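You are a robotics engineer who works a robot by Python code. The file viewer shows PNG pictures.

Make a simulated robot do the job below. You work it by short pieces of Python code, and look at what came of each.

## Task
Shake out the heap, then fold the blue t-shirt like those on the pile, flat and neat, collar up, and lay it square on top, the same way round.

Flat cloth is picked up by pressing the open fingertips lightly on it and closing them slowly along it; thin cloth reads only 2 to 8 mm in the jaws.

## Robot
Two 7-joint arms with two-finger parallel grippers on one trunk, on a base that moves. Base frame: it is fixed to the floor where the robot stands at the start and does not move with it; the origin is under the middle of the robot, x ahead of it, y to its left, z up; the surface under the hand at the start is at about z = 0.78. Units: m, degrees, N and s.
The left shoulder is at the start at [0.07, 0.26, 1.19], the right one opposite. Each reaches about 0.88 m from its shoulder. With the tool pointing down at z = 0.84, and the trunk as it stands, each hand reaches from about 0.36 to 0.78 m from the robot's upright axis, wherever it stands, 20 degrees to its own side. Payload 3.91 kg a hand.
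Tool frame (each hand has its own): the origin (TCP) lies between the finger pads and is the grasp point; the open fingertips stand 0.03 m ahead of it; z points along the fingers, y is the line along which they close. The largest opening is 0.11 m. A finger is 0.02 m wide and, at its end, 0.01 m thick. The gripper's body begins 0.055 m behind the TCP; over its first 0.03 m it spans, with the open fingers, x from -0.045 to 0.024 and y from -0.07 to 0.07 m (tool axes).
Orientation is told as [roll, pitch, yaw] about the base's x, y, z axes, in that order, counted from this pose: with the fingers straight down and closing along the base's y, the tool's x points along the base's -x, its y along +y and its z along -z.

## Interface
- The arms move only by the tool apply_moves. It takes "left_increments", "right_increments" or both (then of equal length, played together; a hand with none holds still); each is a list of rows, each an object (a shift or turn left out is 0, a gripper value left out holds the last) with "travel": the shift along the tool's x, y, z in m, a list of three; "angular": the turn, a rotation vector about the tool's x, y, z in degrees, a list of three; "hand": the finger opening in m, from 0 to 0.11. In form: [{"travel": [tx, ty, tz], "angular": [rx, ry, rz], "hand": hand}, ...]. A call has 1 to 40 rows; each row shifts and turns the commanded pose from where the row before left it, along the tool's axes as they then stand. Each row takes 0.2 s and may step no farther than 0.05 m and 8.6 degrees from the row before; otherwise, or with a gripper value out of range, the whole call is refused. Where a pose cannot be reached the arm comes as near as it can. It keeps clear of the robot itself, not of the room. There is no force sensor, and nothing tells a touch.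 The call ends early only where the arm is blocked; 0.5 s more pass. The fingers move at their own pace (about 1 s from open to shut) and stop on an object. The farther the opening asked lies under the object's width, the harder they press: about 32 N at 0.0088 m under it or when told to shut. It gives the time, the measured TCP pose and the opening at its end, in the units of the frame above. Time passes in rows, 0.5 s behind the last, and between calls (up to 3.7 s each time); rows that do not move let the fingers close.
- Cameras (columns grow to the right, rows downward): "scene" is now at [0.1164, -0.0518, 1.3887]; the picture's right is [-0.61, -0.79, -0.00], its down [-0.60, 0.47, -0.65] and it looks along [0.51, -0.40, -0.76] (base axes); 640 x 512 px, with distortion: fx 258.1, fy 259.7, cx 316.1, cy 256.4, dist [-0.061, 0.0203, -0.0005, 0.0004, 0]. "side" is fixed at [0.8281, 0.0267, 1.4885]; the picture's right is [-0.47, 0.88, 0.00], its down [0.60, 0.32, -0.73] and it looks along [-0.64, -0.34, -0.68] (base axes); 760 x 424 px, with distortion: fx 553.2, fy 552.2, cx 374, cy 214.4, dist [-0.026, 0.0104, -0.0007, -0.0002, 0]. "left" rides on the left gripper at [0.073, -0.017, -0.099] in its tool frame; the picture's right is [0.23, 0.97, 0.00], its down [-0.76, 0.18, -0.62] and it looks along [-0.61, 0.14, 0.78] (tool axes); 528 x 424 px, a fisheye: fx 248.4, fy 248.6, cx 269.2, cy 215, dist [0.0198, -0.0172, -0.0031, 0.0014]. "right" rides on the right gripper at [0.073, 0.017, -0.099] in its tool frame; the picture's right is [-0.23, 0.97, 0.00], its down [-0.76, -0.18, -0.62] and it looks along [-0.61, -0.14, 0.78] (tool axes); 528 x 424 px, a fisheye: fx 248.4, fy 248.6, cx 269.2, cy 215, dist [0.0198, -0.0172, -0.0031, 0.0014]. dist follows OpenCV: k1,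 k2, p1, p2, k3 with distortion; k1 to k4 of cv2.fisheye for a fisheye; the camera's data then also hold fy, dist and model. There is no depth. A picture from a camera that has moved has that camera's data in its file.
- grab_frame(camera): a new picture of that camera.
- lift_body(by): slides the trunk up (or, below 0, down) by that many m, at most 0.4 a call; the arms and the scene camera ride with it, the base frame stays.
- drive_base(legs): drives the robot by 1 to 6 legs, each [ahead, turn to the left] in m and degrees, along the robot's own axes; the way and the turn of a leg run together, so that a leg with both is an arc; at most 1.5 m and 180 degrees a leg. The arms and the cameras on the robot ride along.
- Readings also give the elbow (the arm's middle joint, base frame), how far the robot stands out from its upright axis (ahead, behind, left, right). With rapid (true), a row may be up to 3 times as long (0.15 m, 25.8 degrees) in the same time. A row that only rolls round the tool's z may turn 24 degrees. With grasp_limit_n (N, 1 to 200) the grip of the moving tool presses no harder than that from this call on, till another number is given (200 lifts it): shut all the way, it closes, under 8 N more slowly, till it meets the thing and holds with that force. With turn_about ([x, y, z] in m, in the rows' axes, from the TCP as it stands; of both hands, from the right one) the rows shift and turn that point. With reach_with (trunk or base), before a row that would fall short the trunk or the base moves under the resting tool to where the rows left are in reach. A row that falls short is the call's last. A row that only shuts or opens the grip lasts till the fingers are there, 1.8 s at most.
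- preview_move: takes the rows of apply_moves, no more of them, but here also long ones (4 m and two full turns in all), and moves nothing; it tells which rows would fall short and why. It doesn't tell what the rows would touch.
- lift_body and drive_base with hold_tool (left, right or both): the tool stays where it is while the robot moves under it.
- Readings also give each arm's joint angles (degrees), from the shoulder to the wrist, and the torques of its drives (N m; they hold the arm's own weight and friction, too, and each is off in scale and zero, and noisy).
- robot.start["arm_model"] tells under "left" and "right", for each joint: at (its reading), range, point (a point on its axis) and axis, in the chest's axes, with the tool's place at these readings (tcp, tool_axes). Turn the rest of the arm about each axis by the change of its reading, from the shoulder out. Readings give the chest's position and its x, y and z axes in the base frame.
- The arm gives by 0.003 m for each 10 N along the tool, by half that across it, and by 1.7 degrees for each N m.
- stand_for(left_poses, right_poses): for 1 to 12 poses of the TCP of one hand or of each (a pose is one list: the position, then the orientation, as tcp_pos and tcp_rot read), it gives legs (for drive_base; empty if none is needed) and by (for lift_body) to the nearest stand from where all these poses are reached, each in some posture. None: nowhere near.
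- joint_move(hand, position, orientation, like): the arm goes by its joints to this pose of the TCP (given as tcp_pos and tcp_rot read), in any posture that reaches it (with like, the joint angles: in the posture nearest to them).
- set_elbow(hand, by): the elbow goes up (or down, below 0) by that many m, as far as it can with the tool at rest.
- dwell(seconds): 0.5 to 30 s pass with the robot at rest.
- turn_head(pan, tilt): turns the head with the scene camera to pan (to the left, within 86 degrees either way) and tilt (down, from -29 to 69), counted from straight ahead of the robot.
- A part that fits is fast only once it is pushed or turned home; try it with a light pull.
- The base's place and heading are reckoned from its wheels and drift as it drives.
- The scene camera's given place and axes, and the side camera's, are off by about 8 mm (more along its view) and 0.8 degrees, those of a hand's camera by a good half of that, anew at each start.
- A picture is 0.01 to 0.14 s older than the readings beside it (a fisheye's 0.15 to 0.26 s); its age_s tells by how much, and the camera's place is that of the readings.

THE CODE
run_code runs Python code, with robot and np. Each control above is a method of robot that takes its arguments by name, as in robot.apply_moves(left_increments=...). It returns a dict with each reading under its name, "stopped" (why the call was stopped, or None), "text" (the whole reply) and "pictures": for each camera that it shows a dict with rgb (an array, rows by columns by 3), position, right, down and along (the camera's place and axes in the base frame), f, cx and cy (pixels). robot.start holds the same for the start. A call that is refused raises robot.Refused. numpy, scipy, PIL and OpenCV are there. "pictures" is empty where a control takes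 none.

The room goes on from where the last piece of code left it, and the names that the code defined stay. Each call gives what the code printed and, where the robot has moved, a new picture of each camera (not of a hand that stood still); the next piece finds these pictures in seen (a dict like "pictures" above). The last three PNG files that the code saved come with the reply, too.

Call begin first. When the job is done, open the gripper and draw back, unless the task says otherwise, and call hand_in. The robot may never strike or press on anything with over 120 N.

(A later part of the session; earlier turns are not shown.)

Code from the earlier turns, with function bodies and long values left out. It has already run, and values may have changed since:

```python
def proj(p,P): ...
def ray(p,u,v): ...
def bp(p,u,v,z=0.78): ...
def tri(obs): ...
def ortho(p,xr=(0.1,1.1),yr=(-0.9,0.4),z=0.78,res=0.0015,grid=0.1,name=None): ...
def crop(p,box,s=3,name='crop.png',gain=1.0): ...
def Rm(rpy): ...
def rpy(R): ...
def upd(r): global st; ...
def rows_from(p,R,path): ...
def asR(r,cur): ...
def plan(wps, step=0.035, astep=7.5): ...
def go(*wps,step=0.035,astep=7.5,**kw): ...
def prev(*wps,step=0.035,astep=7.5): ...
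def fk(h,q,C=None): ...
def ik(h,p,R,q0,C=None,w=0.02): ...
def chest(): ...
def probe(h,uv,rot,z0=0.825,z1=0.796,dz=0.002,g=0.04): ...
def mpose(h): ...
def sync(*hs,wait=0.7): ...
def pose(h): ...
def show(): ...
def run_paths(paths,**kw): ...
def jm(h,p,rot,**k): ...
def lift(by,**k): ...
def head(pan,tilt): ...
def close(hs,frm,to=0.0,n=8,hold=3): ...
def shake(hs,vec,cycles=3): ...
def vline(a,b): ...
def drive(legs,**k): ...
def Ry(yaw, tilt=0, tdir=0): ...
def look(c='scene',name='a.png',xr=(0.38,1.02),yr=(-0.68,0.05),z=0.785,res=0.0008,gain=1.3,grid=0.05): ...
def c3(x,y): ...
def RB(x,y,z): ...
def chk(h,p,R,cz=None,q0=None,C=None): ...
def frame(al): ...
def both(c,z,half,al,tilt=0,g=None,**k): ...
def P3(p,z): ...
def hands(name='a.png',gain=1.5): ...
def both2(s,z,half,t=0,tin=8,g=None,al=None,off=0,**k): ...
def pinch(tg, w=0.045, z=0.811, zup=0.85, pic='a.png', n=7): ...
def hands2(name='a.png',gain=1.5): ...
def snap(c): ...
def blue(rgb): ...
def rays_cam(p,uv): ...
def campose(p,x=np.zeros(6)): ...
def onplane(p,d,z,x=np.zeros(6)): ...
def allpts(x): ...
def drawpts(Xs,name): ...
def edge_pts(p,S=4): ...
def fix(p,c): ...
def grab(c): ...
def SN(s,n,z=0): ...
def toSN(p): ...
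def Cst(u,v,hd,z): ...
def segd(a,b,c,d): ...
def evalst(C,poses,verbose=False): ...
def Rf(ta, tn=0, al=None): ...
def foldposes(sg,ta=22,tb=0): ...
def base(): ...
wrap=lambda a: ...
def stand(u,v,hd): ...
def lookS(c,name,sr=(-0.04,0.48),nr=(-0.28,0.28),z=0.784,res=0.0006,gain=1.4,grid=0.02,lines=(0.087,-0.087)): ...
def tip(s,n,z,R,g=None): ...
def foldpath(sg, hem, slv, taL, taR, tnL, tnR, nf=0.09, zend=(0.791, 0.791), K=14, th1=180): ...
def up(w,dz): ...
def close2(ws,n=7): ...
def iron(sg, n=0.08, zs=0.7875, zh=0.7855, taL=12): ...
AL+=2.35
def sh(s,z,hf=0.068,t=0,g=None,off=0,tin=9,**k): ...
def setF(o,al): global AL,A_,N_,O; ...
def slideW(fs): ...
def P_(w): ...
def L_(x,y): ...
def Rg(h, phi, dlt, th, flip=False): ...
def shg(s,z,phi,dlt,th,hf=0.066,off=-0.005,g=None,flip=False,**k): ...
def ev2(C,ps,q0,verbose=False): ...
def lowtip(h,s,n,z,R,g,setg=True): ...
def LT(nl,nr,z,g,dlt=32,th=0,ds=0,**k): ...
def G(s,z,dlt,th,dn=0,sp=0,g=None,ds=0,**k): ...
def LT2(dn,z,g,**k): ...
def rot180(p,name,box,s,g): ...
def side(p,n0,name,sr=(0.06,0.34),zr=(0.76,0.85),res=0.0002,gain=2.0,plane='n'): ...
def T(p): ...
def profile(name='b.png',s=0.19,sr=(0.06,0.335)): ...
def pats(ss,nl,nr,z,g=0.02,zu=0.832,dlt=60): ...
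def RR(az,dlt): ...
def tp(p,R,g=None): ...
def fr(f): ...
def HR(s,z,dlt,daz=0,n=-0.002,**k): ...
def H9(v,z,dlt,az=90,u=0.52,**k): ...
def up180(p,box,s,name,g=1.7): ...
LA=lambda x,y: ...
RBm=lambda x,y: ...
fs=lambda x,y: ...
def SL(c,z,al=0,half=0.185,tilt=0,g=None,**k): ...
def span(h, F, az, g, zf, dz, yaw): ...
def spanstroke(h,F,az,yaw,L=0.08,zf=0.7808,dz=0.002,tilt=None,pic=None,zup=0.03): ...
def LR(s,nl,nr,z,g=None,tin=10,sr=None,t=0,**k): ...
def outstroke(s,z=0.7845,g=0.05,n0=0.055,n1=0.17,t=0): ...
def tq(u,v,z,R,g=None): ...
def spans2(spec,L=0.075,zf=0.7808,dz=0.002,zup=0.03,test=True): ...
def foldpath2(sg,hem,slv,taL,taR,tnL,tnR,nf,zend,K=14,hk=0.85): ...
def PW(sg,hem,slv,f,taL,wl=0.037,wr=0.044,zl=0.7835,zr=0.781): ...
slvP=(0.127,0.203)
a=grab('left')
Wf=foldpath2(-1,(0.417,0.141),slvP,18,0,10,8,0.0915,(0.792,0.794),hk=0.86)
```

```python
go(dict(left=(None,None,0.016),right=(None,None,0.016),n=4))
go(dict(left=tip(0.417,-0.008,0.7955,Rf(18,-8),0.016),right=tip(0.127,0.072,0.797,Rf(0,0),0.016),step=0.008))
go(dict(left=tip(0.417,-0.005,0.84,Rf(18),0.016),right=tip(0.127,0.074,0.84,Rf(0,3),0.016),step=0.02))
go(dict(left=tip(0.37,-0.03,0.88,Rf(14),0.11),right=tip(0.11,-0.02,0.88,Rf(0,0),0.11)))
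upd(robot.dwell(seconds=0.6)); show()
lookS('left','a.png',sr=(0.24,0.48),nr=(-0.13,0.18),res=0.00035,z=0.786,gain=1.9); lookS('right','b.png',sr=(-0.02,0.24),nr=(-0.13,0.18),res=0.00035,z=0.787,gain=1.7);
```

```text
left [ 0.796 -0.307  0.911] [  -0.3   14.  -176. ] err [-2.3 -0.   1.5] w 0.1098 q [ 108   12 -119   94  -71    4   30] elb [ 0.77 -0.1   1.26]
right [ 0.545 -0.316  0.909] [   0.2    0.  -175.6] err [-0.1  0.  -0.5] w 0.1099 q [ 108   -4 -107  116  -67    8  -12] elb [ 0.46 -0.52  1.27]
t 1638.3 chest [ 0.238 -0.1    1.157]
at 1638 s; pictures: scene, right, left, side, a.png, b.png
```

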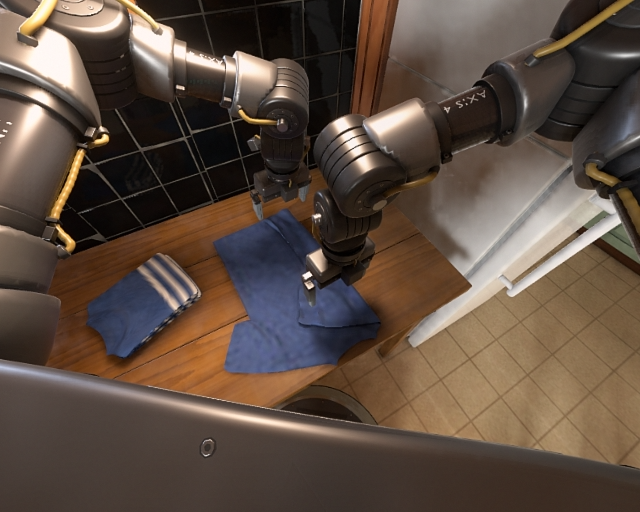

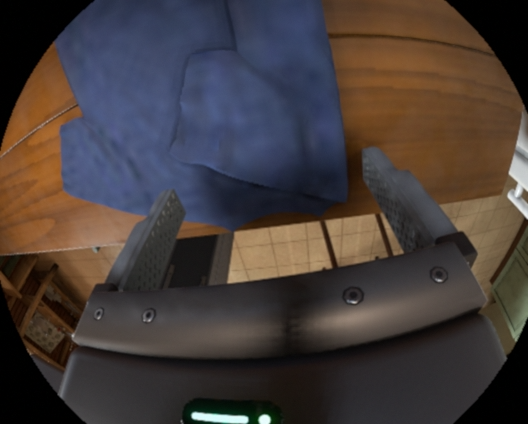

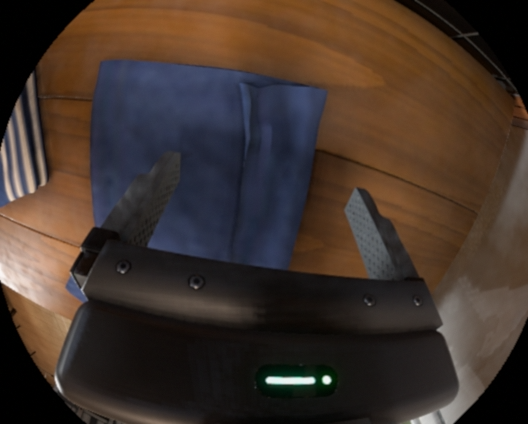

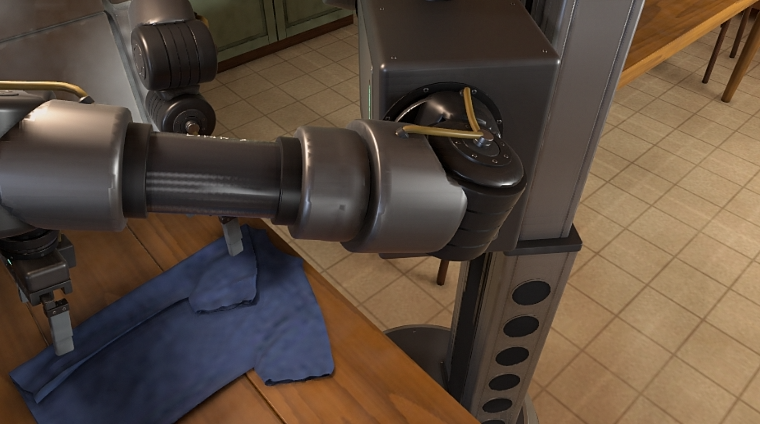

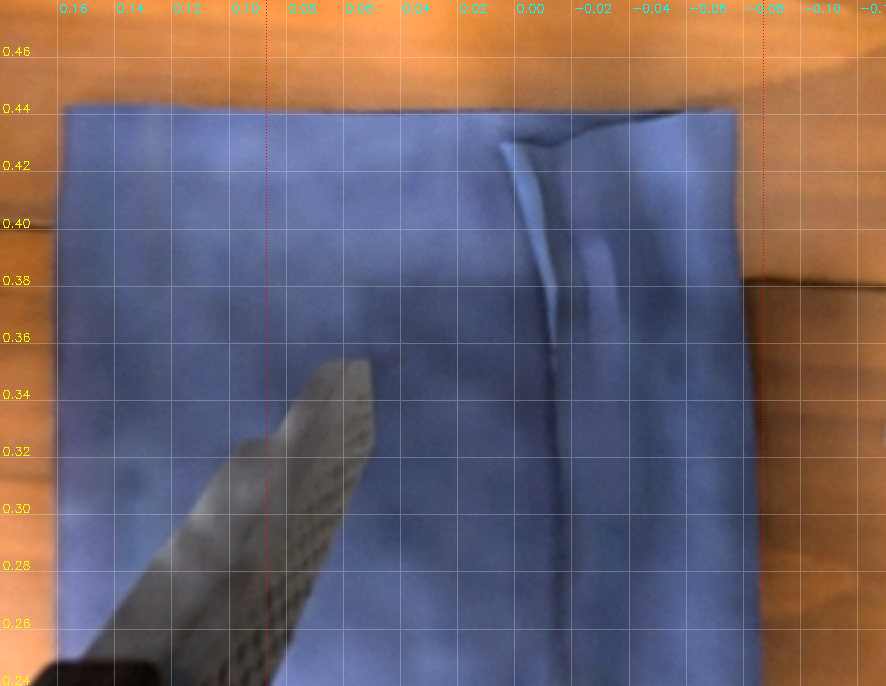

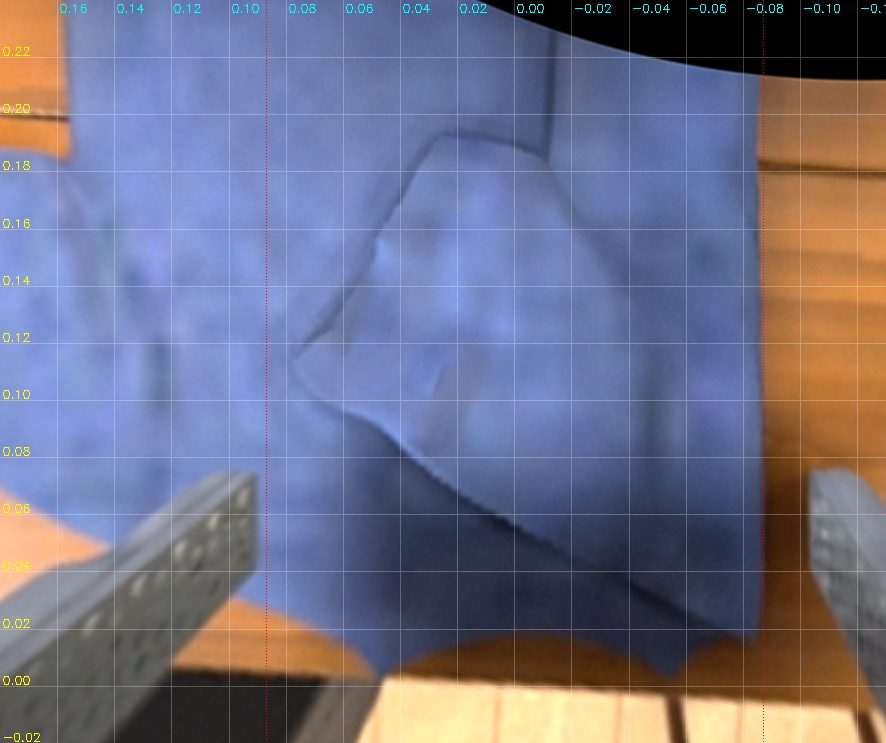

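```python
def sp(s_,n_,d): return (SN(s_,n_)[:2],AL+d)
YL,YR=AL-90,AL+90
go(dict(left=(SN(0.36,-0.06,0.88),Ry(-130),0.0),right=(SN(0.12,-0.07,0.88),Ry(140),0.0)))
ok=spans2({'left':(*sp(0.325,-0.074,2),YL+2),'right':(*sp(0.135,-0.079,180),YR)},L=0.105,zf=0.783,dz=0.003)
if ok:
    ok=spans2({'left':(*sp(0.215,-0.078,1),YL+1)},L=0.11,zf=0.783,dz=0.003) if False else True
    go(dict(left=(SN(0.40,-0.02,0.90),None,0.0)))
    ok=spans2({'right':(*sp(0.225,-0.079,180),YR)},L=0.10,zf=0.783,dz=0.003)
    go(dict(right=(SN(0.08,-0.10,0.90),None,0.11)))
    ok=spans2({'left':(*sp(0.225,-0.078,1),YL+1)},L=0.10,zf=0.783,dz=0.003)
    go(dict(left=(SN(0.36,-0.04,0.89),Ry(-130),0.11),right=(SN(0.10,-0.04,0.89),Ry(140),0.11)),dict(left=tip(0.37,-0.03,0.88,Rf(14),0.11),right=tip(0.11,-0.02,0.88,Rf(0,0),0.11)))
    upd(robot.dwell(seconds=0.6))
    lookS('left','a.png',sr=(0.24,0.48),nr=(-0.13,0.18),res=0.00035,z=0.786,gain=1.9); lookS('right','b.png',sr=(-0.02,0.24),nr=(-0.13,0.18),res=0.00035,z=0.787,gain=1.7);
```

```text
every row is in reach
left [ 0.819 -0.347  0.817] [  1.7   0.  -83.8] err [-1.8  0.9  2.9] w 0.1049 q [  93    8 -118   67  -66   12  103] elb [ 0.77 -0.13  1.17]
right [ 0.521 -0.377  0.815] [ 0.7  0.3 94.5] err [2.2 0.2 0.8] w 0.1047 q [  94    4 -114  115  -67   -6   68] elb [ 0.44 -0.58  1.18]
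t 1647.4 chest [ 0.238 -0.099  1.165]
every row is in reach
left [ 0.836 -0.293  0.902] [  1.6   0.1 -83.9] err [1.5 1.8 1.6] w 0.0 q [ 104   19 -115   82  -72   14  105] elb [ 0.8  -0.06  1.23]
right [ 0.612 -0.37   0.815] [ 1.   0.  94.2] err [1.  0.3 0.2] w 0.1 q [  95   -3 -115   93  -65    5   56] elb [ 0.47 -0.53  1.18]
t 1655.9 chest [ 0.238 -0.098  1.157]
every row is in reach
left [ 0.719 -0.36   0.816] [  1.4  -0.1 -84.7] err [0.2 0.7 1.2] w 0.0998 q [  95    5 -116   84  -66    6  121] elb [ 0.76 -0.15  1.18]
right [ 0.522 -0.397  0.899] [ 1.4  0.  94.2] err [ 0.5  0.8 -0.5] w 0.1099 q [ 105    9 -108  120  -70    6   69] elb [ 0.42 -0.59  1.25]
t 1664.3 chest [ 0.238 -0.099  1.159]
at 1669 s; pictures: scene, side, a.png, b.png
```

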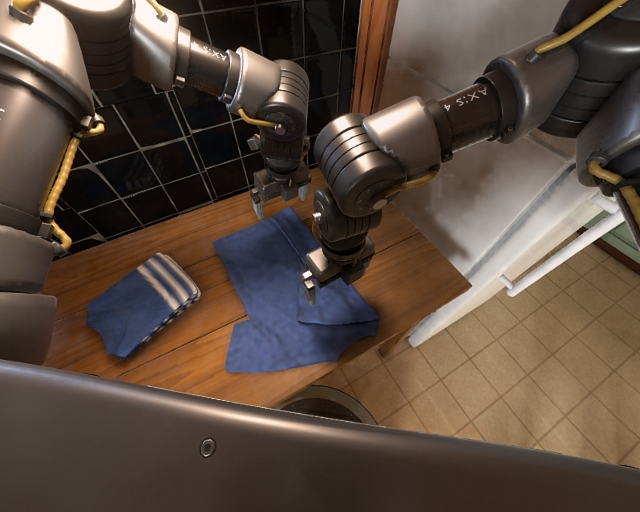

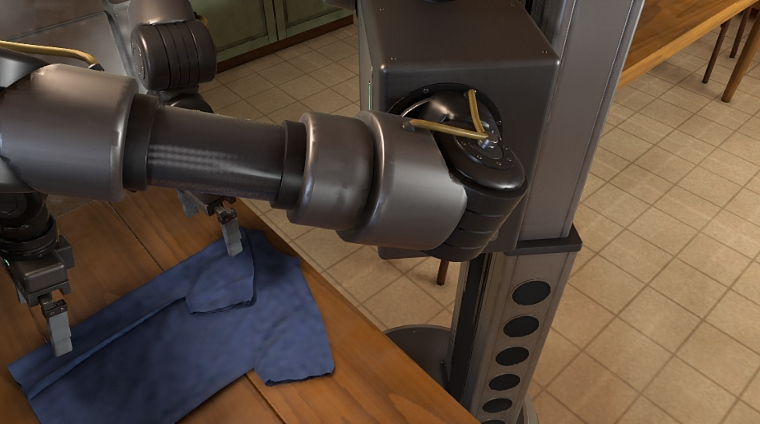

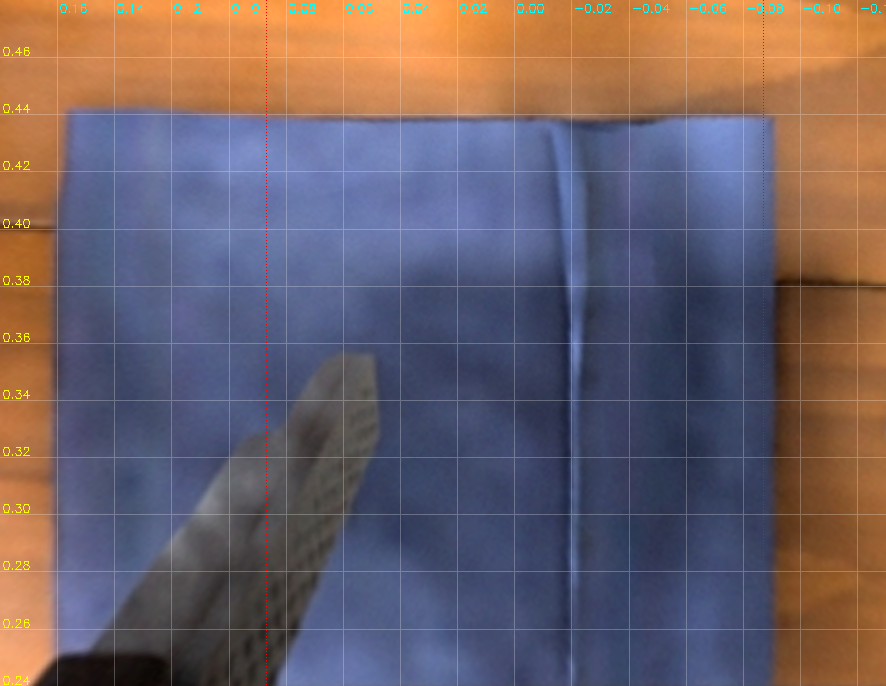

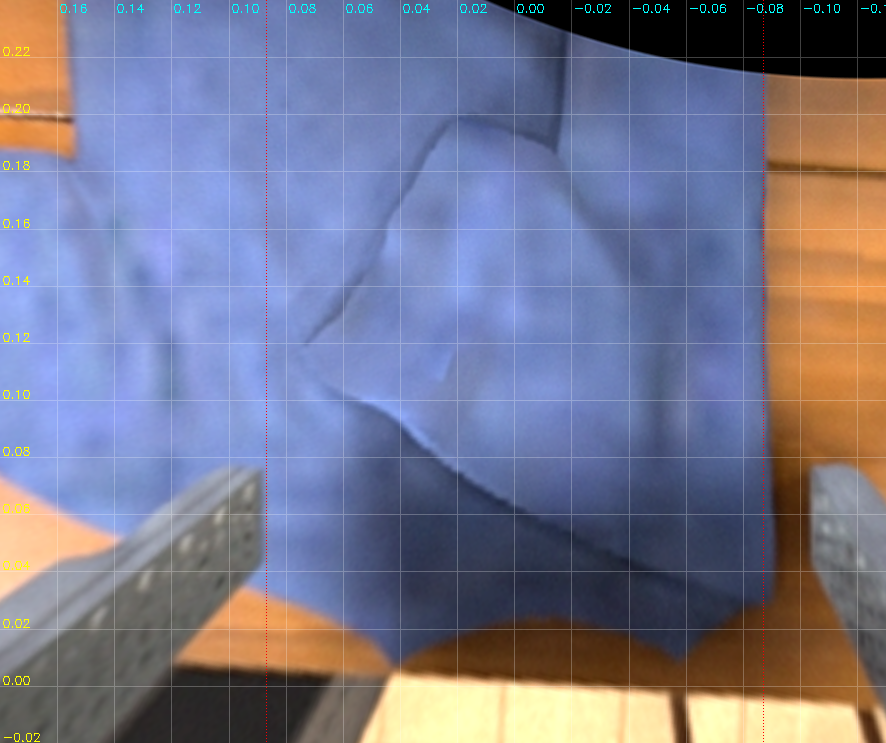

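```python
go(dict(left=(RB(0.52,0.15,0.98),None),right=(RB(0.46,-0.12,0.98),None)))
for u,v,hd in[(0.19,-0.02,-25),(0.2,-0.0,-26),(0.2,0.01,-28),(0.19,0.0,-25)]:
    print(u,v,hd,[tuple(map(float,evalst(Cst(u,v,hd,z),foldposes(1,18)))) for z in(1.16,1.2)])
stand(0.195,0.0,-26); lift(1.19-chest()[0][2])
W=[dict(left=tip(0.37,0.06,0.88,Rf(14),0.11),right=tip(0.12,0.12,0.88,Rf(0),0.11))]
r=prev(*W)
if 'short' not in r['text']:
    go(*W); head(5,55); upd(robot.dwell(seconds=0.7)); show()
    lookS('left','a.png',sr=(0.24,0.48),nr=(-0.13,0.2),res=0.00035,z=0.784,gain=1.7); lookS('right','b.png',sr=(-0.02,0.24),nr=(-0.13,0.28),res=0.0004,z=0.784,gain=1.5);
```

```text
0.19 -0.02 -25 [(0.97, 0.205, -0.53), (0.97, 0.205, -0.53)]
0.2 -0.0 -26 [(0.95, 0.207, -0.53), (0.95, 0.206, -0.52)]
0.2 0.01 -28 [(0.96, 0.208, -0.52), (0.95, 0.208, -0.51)]
0.19 0.0 -25 [(0.94, 0.202, -0.52), (0.94, 0.201, -0.52)]
legs -31.1 -0.108
base [  0.193  -0.002 -26.6  ]
every row is in reach
left [ 0.795 -0.218  0.908] [  -0.3   13.9 -175.4] err [ 3.  -0.5 -1.3] w 0.1098 q [ 104   -3 -128   71  -62   12   17] elb [ 0.69 -0.01  1.27]
right [ 0.543 -0.172  0.909] [   0.2   -0.1 -175.5] err [-2.1  3.1 -0.6] w 0.1099 q [ 104   -4 -110  113  -66    5   -6] elb [ 0.49 -0.38  1.27]
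t 1683.5 chest [ 0.196 -0.003  1.189]
at 1684 s; pictures: scene, right, left, side, a.png, b.png
```

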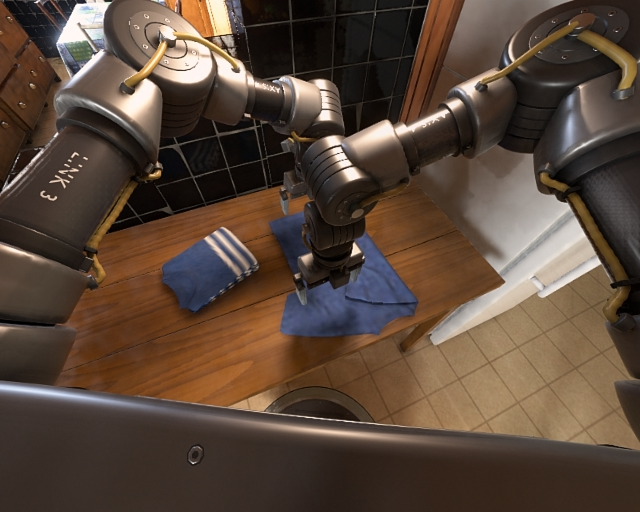

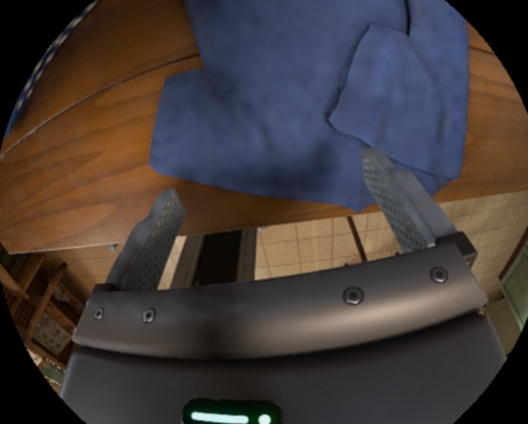

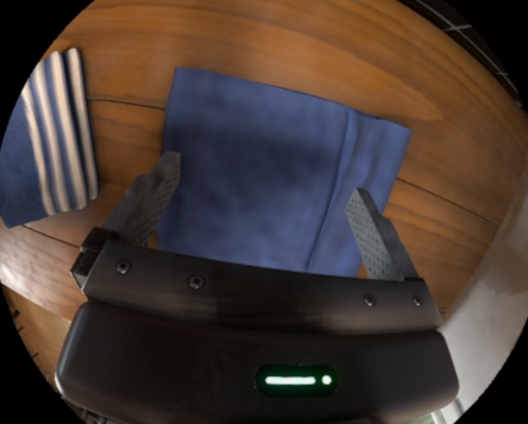

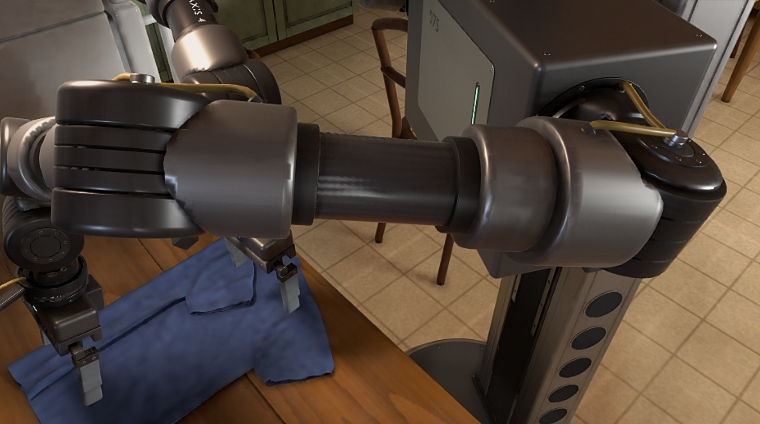

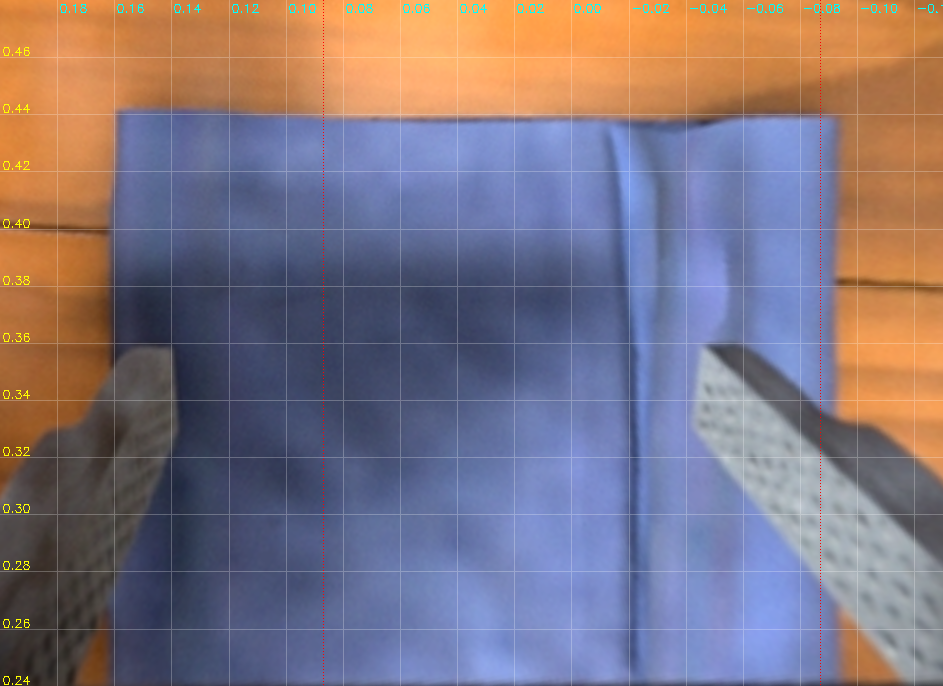

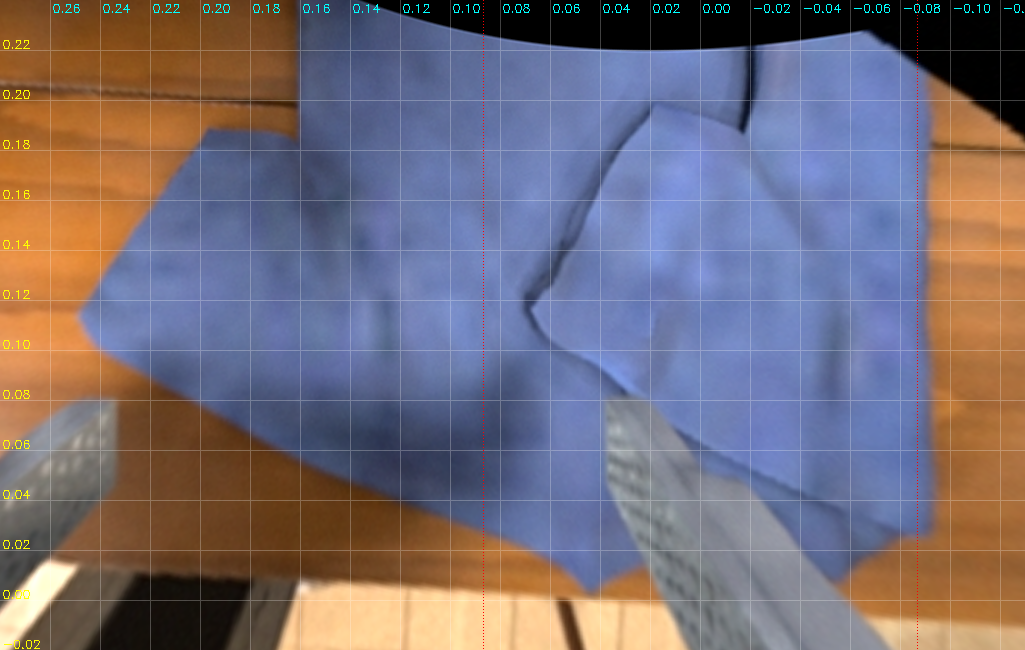

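```python
hemP=(0.420,0.130); slvP=(0.131,0.204)
Wf=foldpath2(1,(0.420,0.139),slvP,18,0,0,15,0.0835,(0.792,0.797),hk=0.88)
W0=PW(1,hemP,slvP,0,18,zl=0.7822)
r=prev(W0,*Wf,dict(left=tip(0.42,-0.005,0.7955,Rf(18)),right=tip(0.131,-0.085,0.80,Rf(0,10))),step=0.05,astep=8.5)
if 'every row' in r['text']:
    go(up(W0,0.035),dict(left=(None,),n=4)); go(dict(W0,step=0.01),dict(left=(None,),n=2)); show(); hands('a.png',1.7)
```

```text
every row is in reach
left [ 0.833 -0.125  0.814] [   0.2   18.  -175.9] err [-0.1  0.7  2.9] w 0.0367 q [  91   11 -122   76  -61  -10    8] elb [0.73 0.07 1.19]
right [ 0.549 -0.069  0.812] [   0.     0.3 -175.9] err [0.9 0.3 1.2] w 0.0435 q [  88  -20 -115   94  -66   -4   -7] elb [ 0.52 -0.28  1.17]
t 1686.7 chest [ 0.194 -0.003  1.199]
at 1687 s; pictures: scene, right, left, side, a.png
```

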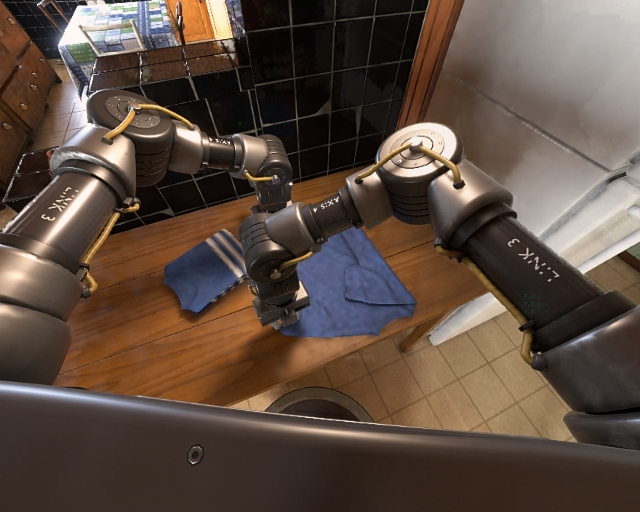

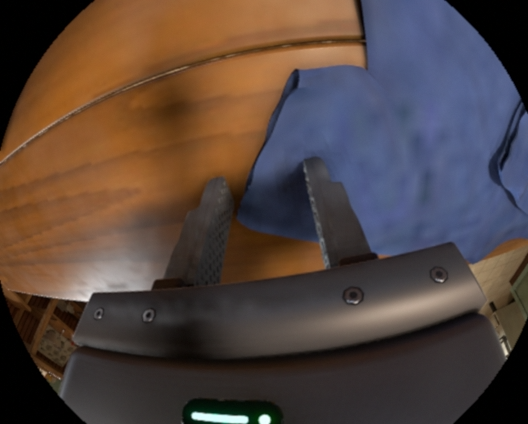

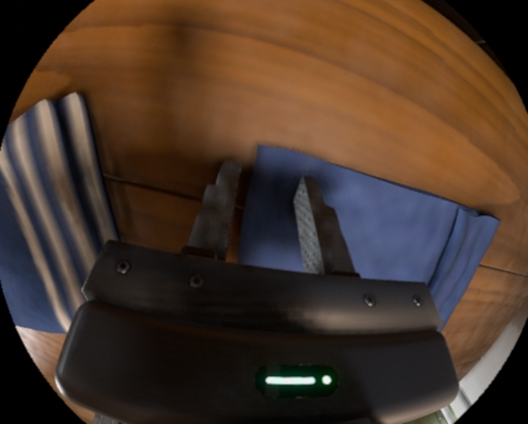

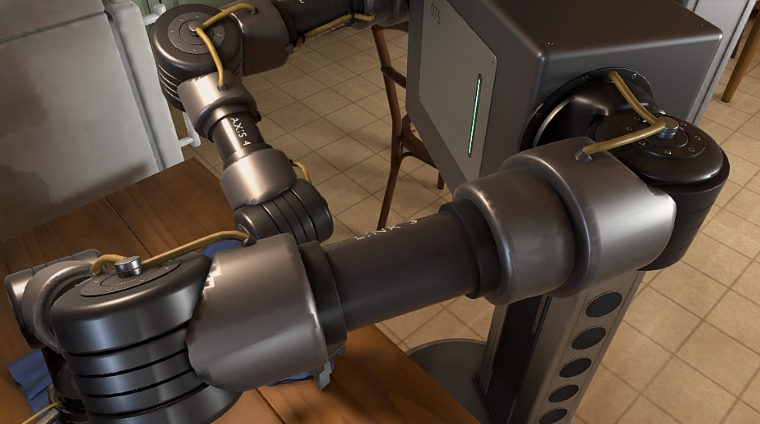

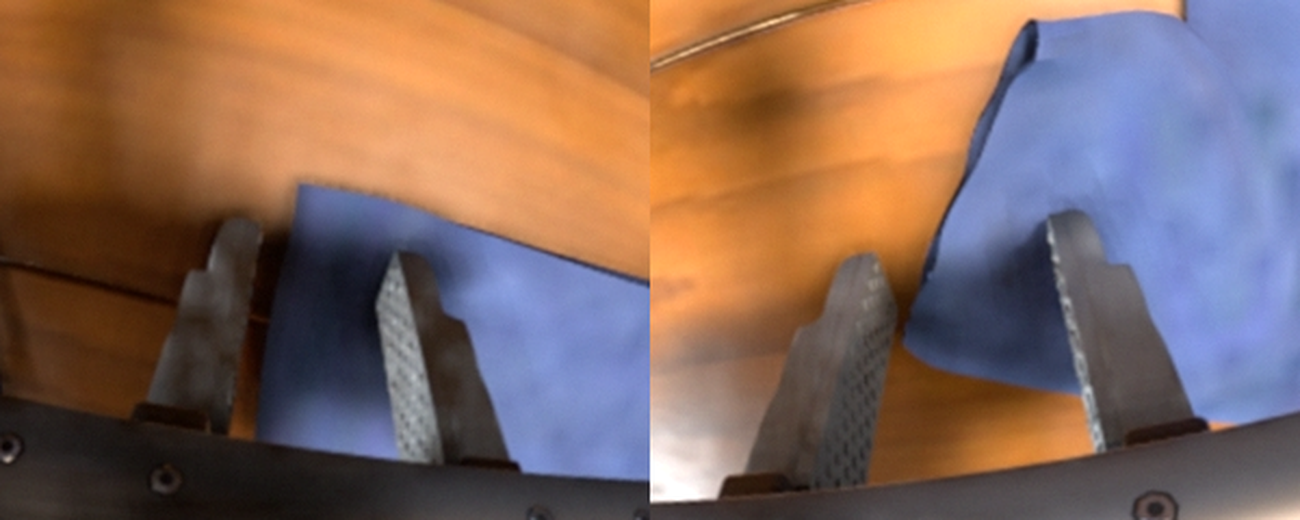

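```python
go(*[PW(1,hemP,slvP,f,18,zl=0.7818) for f in np.linspace(0,1,9)[1:]],dict(left=(None,),n=3)); show(); hands('a.png',1.7)
go(*Wf[:7],step=0.015); upd(robot.dwell(seconds=0.5)); show(); hands('b.png',1.7)
lookS('scene','c.png',gain=1.5);
```

```text
left [ 0.834 -0.142  0.813] [   0.2   18.2 -175.4] err [-0.4  0.5  3. ] w 0.0023 q [  90    8 -122   72  -62   -9    8] elb [0.73 0.05 1.18]
right [ 0.551 -0.088  0.812] [   0.1    0.2 -175.7] err [1.1 1.9 1.3] w 0.0037 q [  89  -18 -115   96  -66   -4   -8] elb [ 0.52 -0.3   1.18]
t 1689.0 chest [ 0.195 -0.001  1.198]
left [ 0.84  -0.191  0.867] [   0.2   18.  -175.5] err [ 2.2 -0.   1.1] w 0.0023 q [  94    2 -120   64  -66   -2    6] elb [0.71 0.01 1.21]
right [ 0.559 -0.212  0.926] [   0.1    0.1 -175.8] err [ 0.2 -1.3 -0.5] w 0.0033 q [ 102    2 -107  111  -71    5  -13] elb [ 0.48 -0.42  1.27]
t 1693.1 chest [ 0.196 -0.002  1.2  ]
at 1693 s; pictures: scene, right, left, side, a.png, b.png, c.png
```

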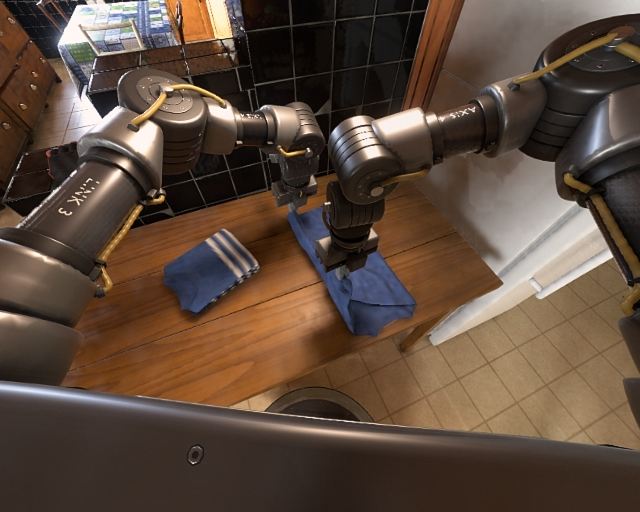

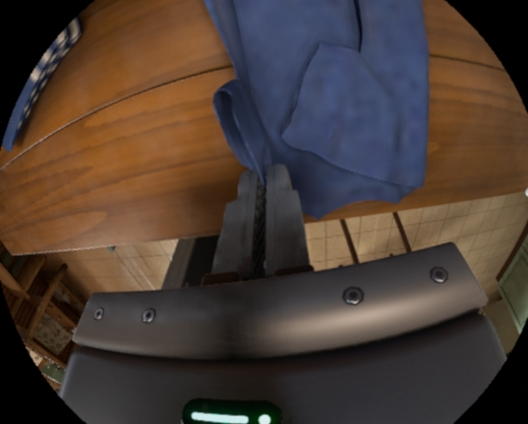

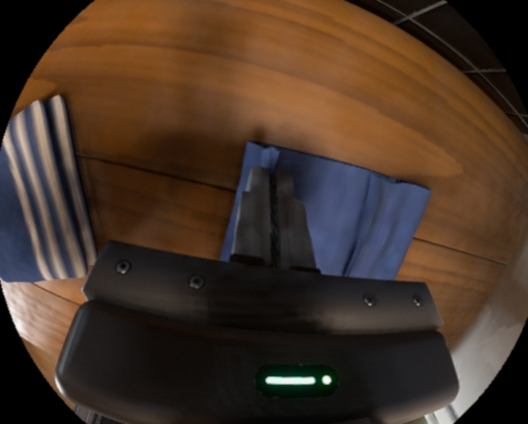

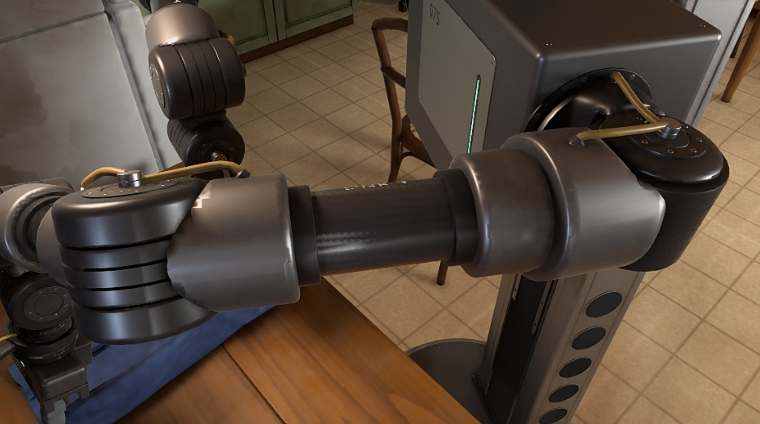

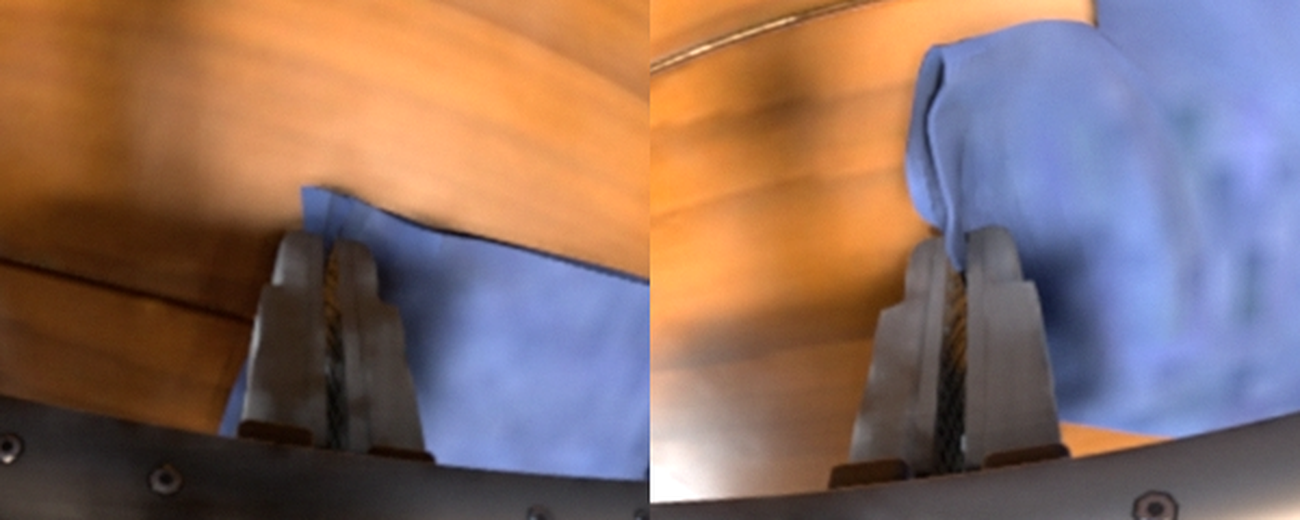

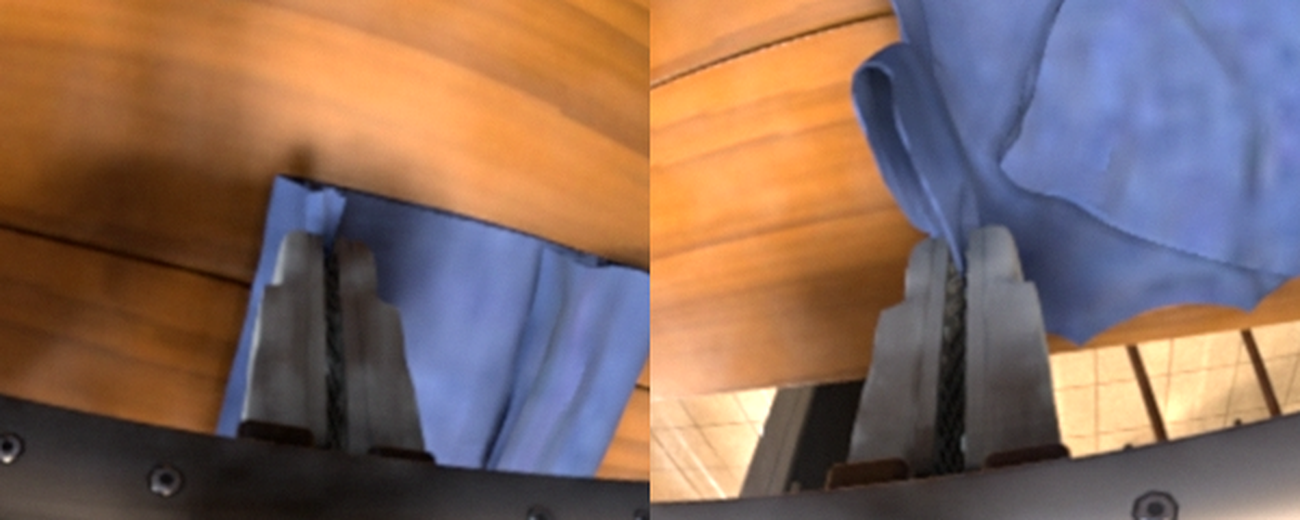

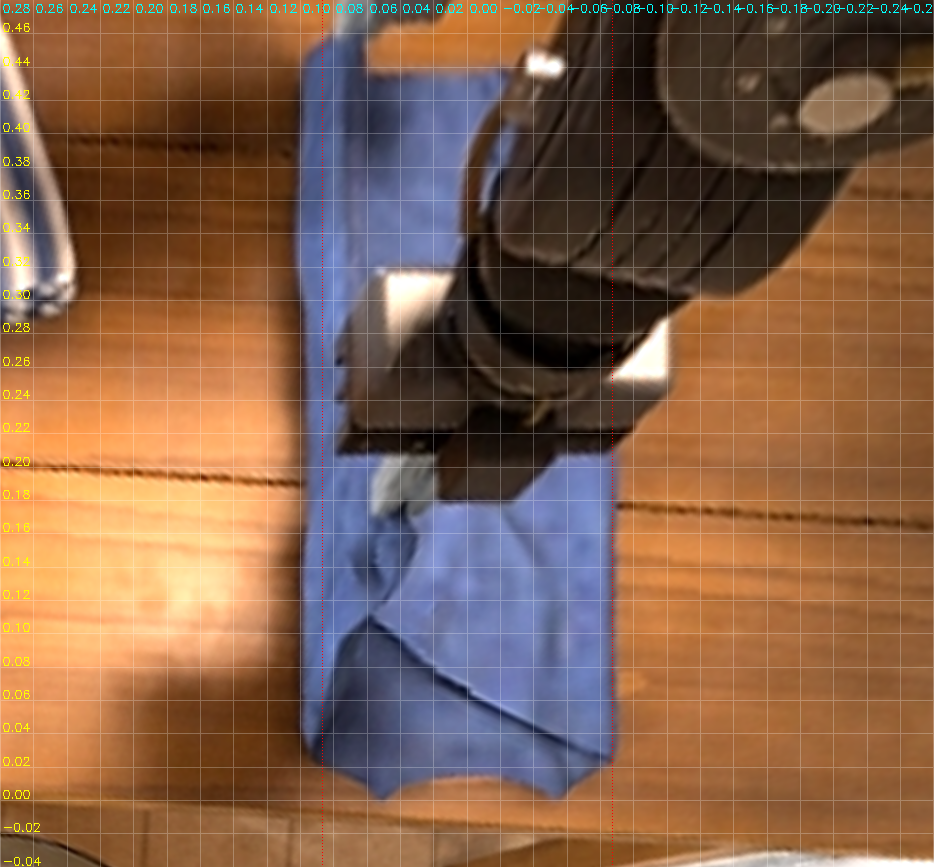

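```python
go(*Wf[7:],step=0.015); upd(robot.dwell(seconds=0.6)); show()
lookS('scene','a.png',nr=(-0.18,0.18),z=0.787,gain=1.5); lookS('left','b.png',sr=(0.3,0.5),nr=(-0.14,0.14),res=0.00035,gain=1.8,z=0.787); lookS('right','c.png',sr=(0.04,0.26),nr=(-0.14,0.14),res=0.00035,gain=1.6,z=0.787);
```

```text
left [ 0.843 -0.248  0.819] [   0.3   18.2 -175.6] err [ 1.2 -1.6 -1.4] w 0.0023 q [  85  -12 -126   36  -62    7   -3] elb [ 0.65 -0.06  1.15]
right [ 0.566 -0.34   0.825] [ -15.     0.3 -175.8] err [-2.2 -0.9 -0.7] w 0.0033 q [  90   24 -114   99  -55    7  -47] elb [ 0.4  -0.54  1.19]
t 1697.7 chest [ 0.196 -0.003  1.2  ]
at 1698 s; pictures: scene, right, left, side, a.png, b.png, c.png
```

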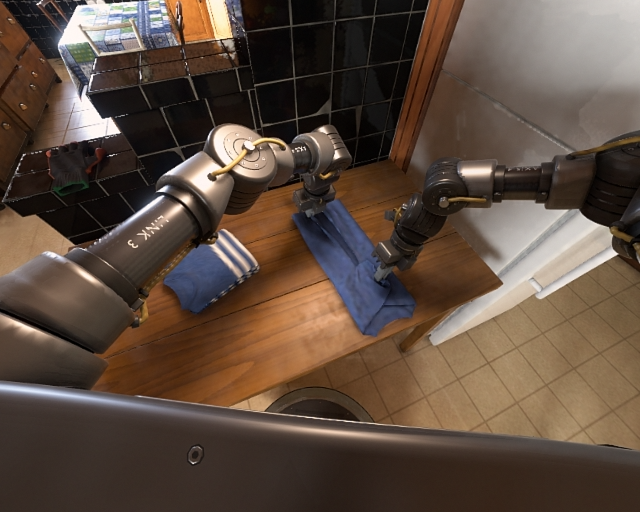

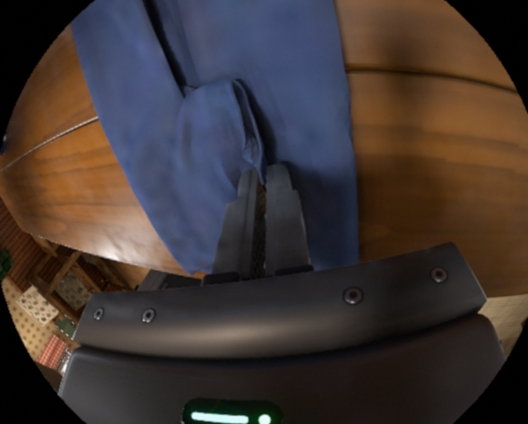

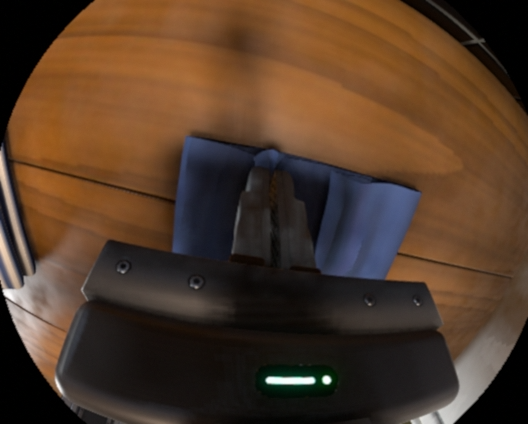

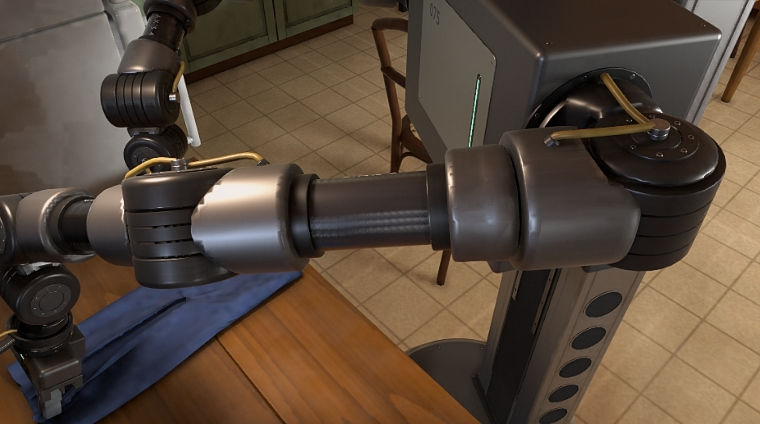

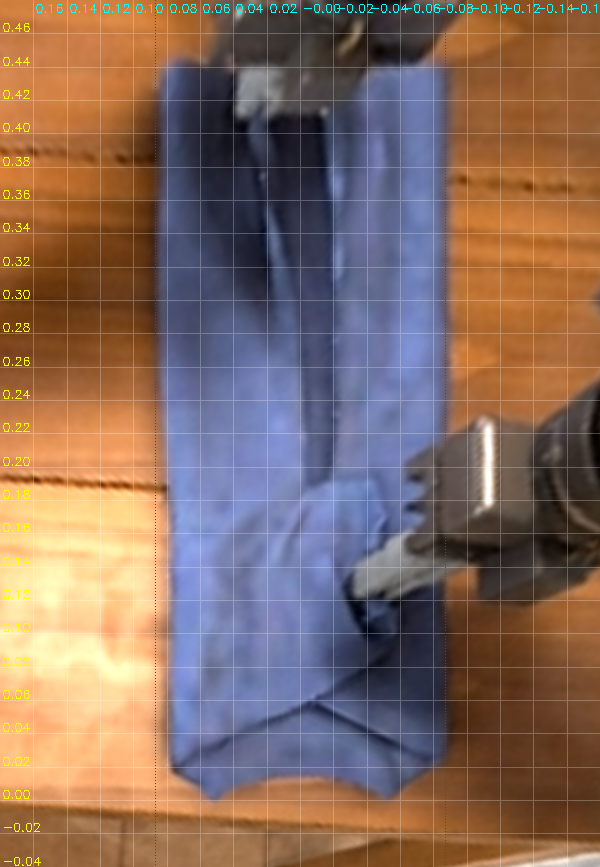

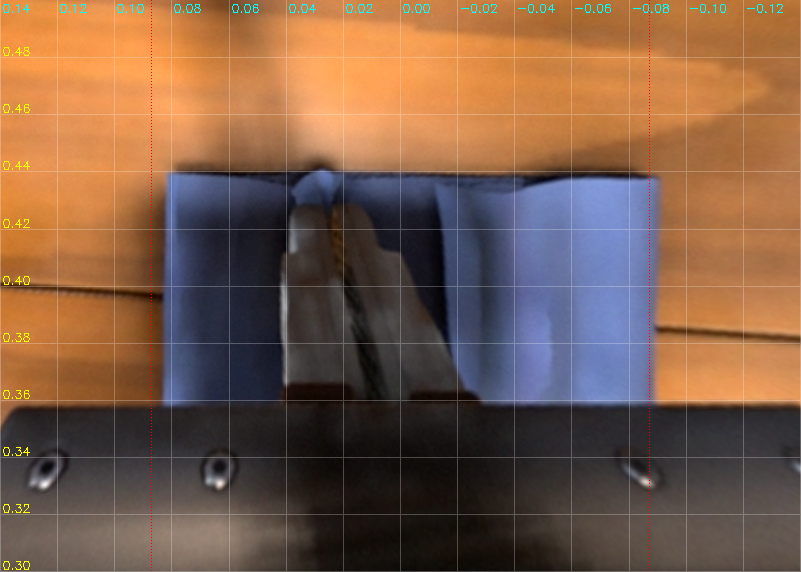

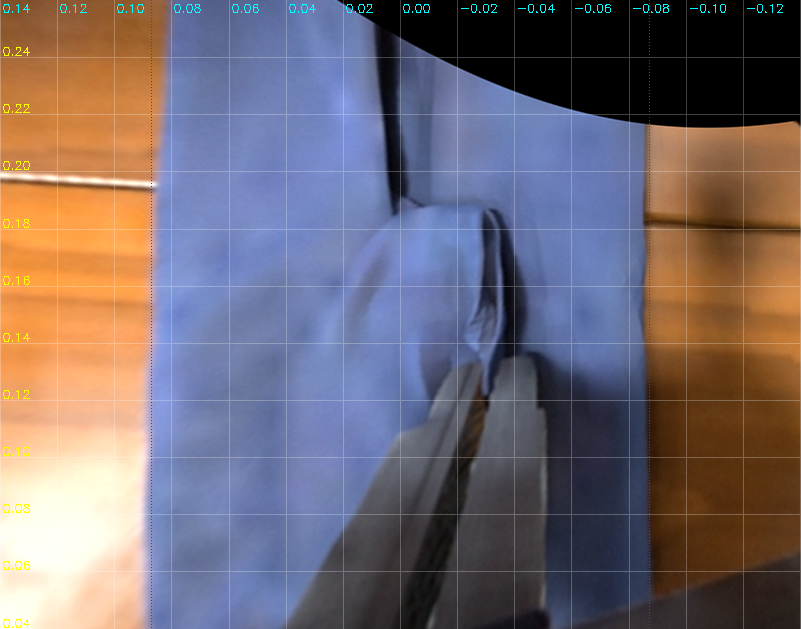

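```python
go(dict(left=tip(0.420,0.019,0.793,Rf(18))),step=0.005)
go(dict(left=(None,None,0.016),right=(None,None,0.016),n=4))
go(dict(left=tip(0.420,-0.006,0.7965,Rf(18),0.016),right=tip(0.131,-0.083,0.7995,Rf(0,10),0.016),step=0.008))
go(dict(left=tip(0.420,-0.008,0.84,Rf(18),0.016),right=tip(0.131,-0.086,0.84,Rf(0,6),0.016),step=0.02))
go(dict(left=tip(0.37,0.0,0.88,Rf(14),0.11),right=tip(0.11,0.0,0.88,Rf(0,0),0.11)))
upd(robot.dwell(seconds=0.6)); show()
lookS('left','a.png',sr=(0.24,0.48),nr=(-0.13,0.13),res=0.0003,z=0.787,gain=1.8); lookS('right','b.png',sr=(-0.02,0.24),nr=(-0.13,0.13),res=0.0003,z=0.787,gain=1.6);
```

```text
left [ 0.797 -0.278  0.909] [   0.    14.3 -175.9] err [ 1.1 -0.1 -0. ] w 0.1098 q [  66  -17   -3   35  -84 -105  -50] elb [ 0.63 -0.06  1.07]
right [ 0.543 -0.297  0.909] [   0.2    0.1 -175.9] err [-0.8 -1.2 -1.4] w 0.1096 q [ 101   14 -110  115  -70    3  -22] elb [ 0.44 -0.49  1.25]
t 1707.9 chest [ 0.196 -0.003  1.192]
at 1708 s; pictures: scene, right, left, side, a.png, b.png
```

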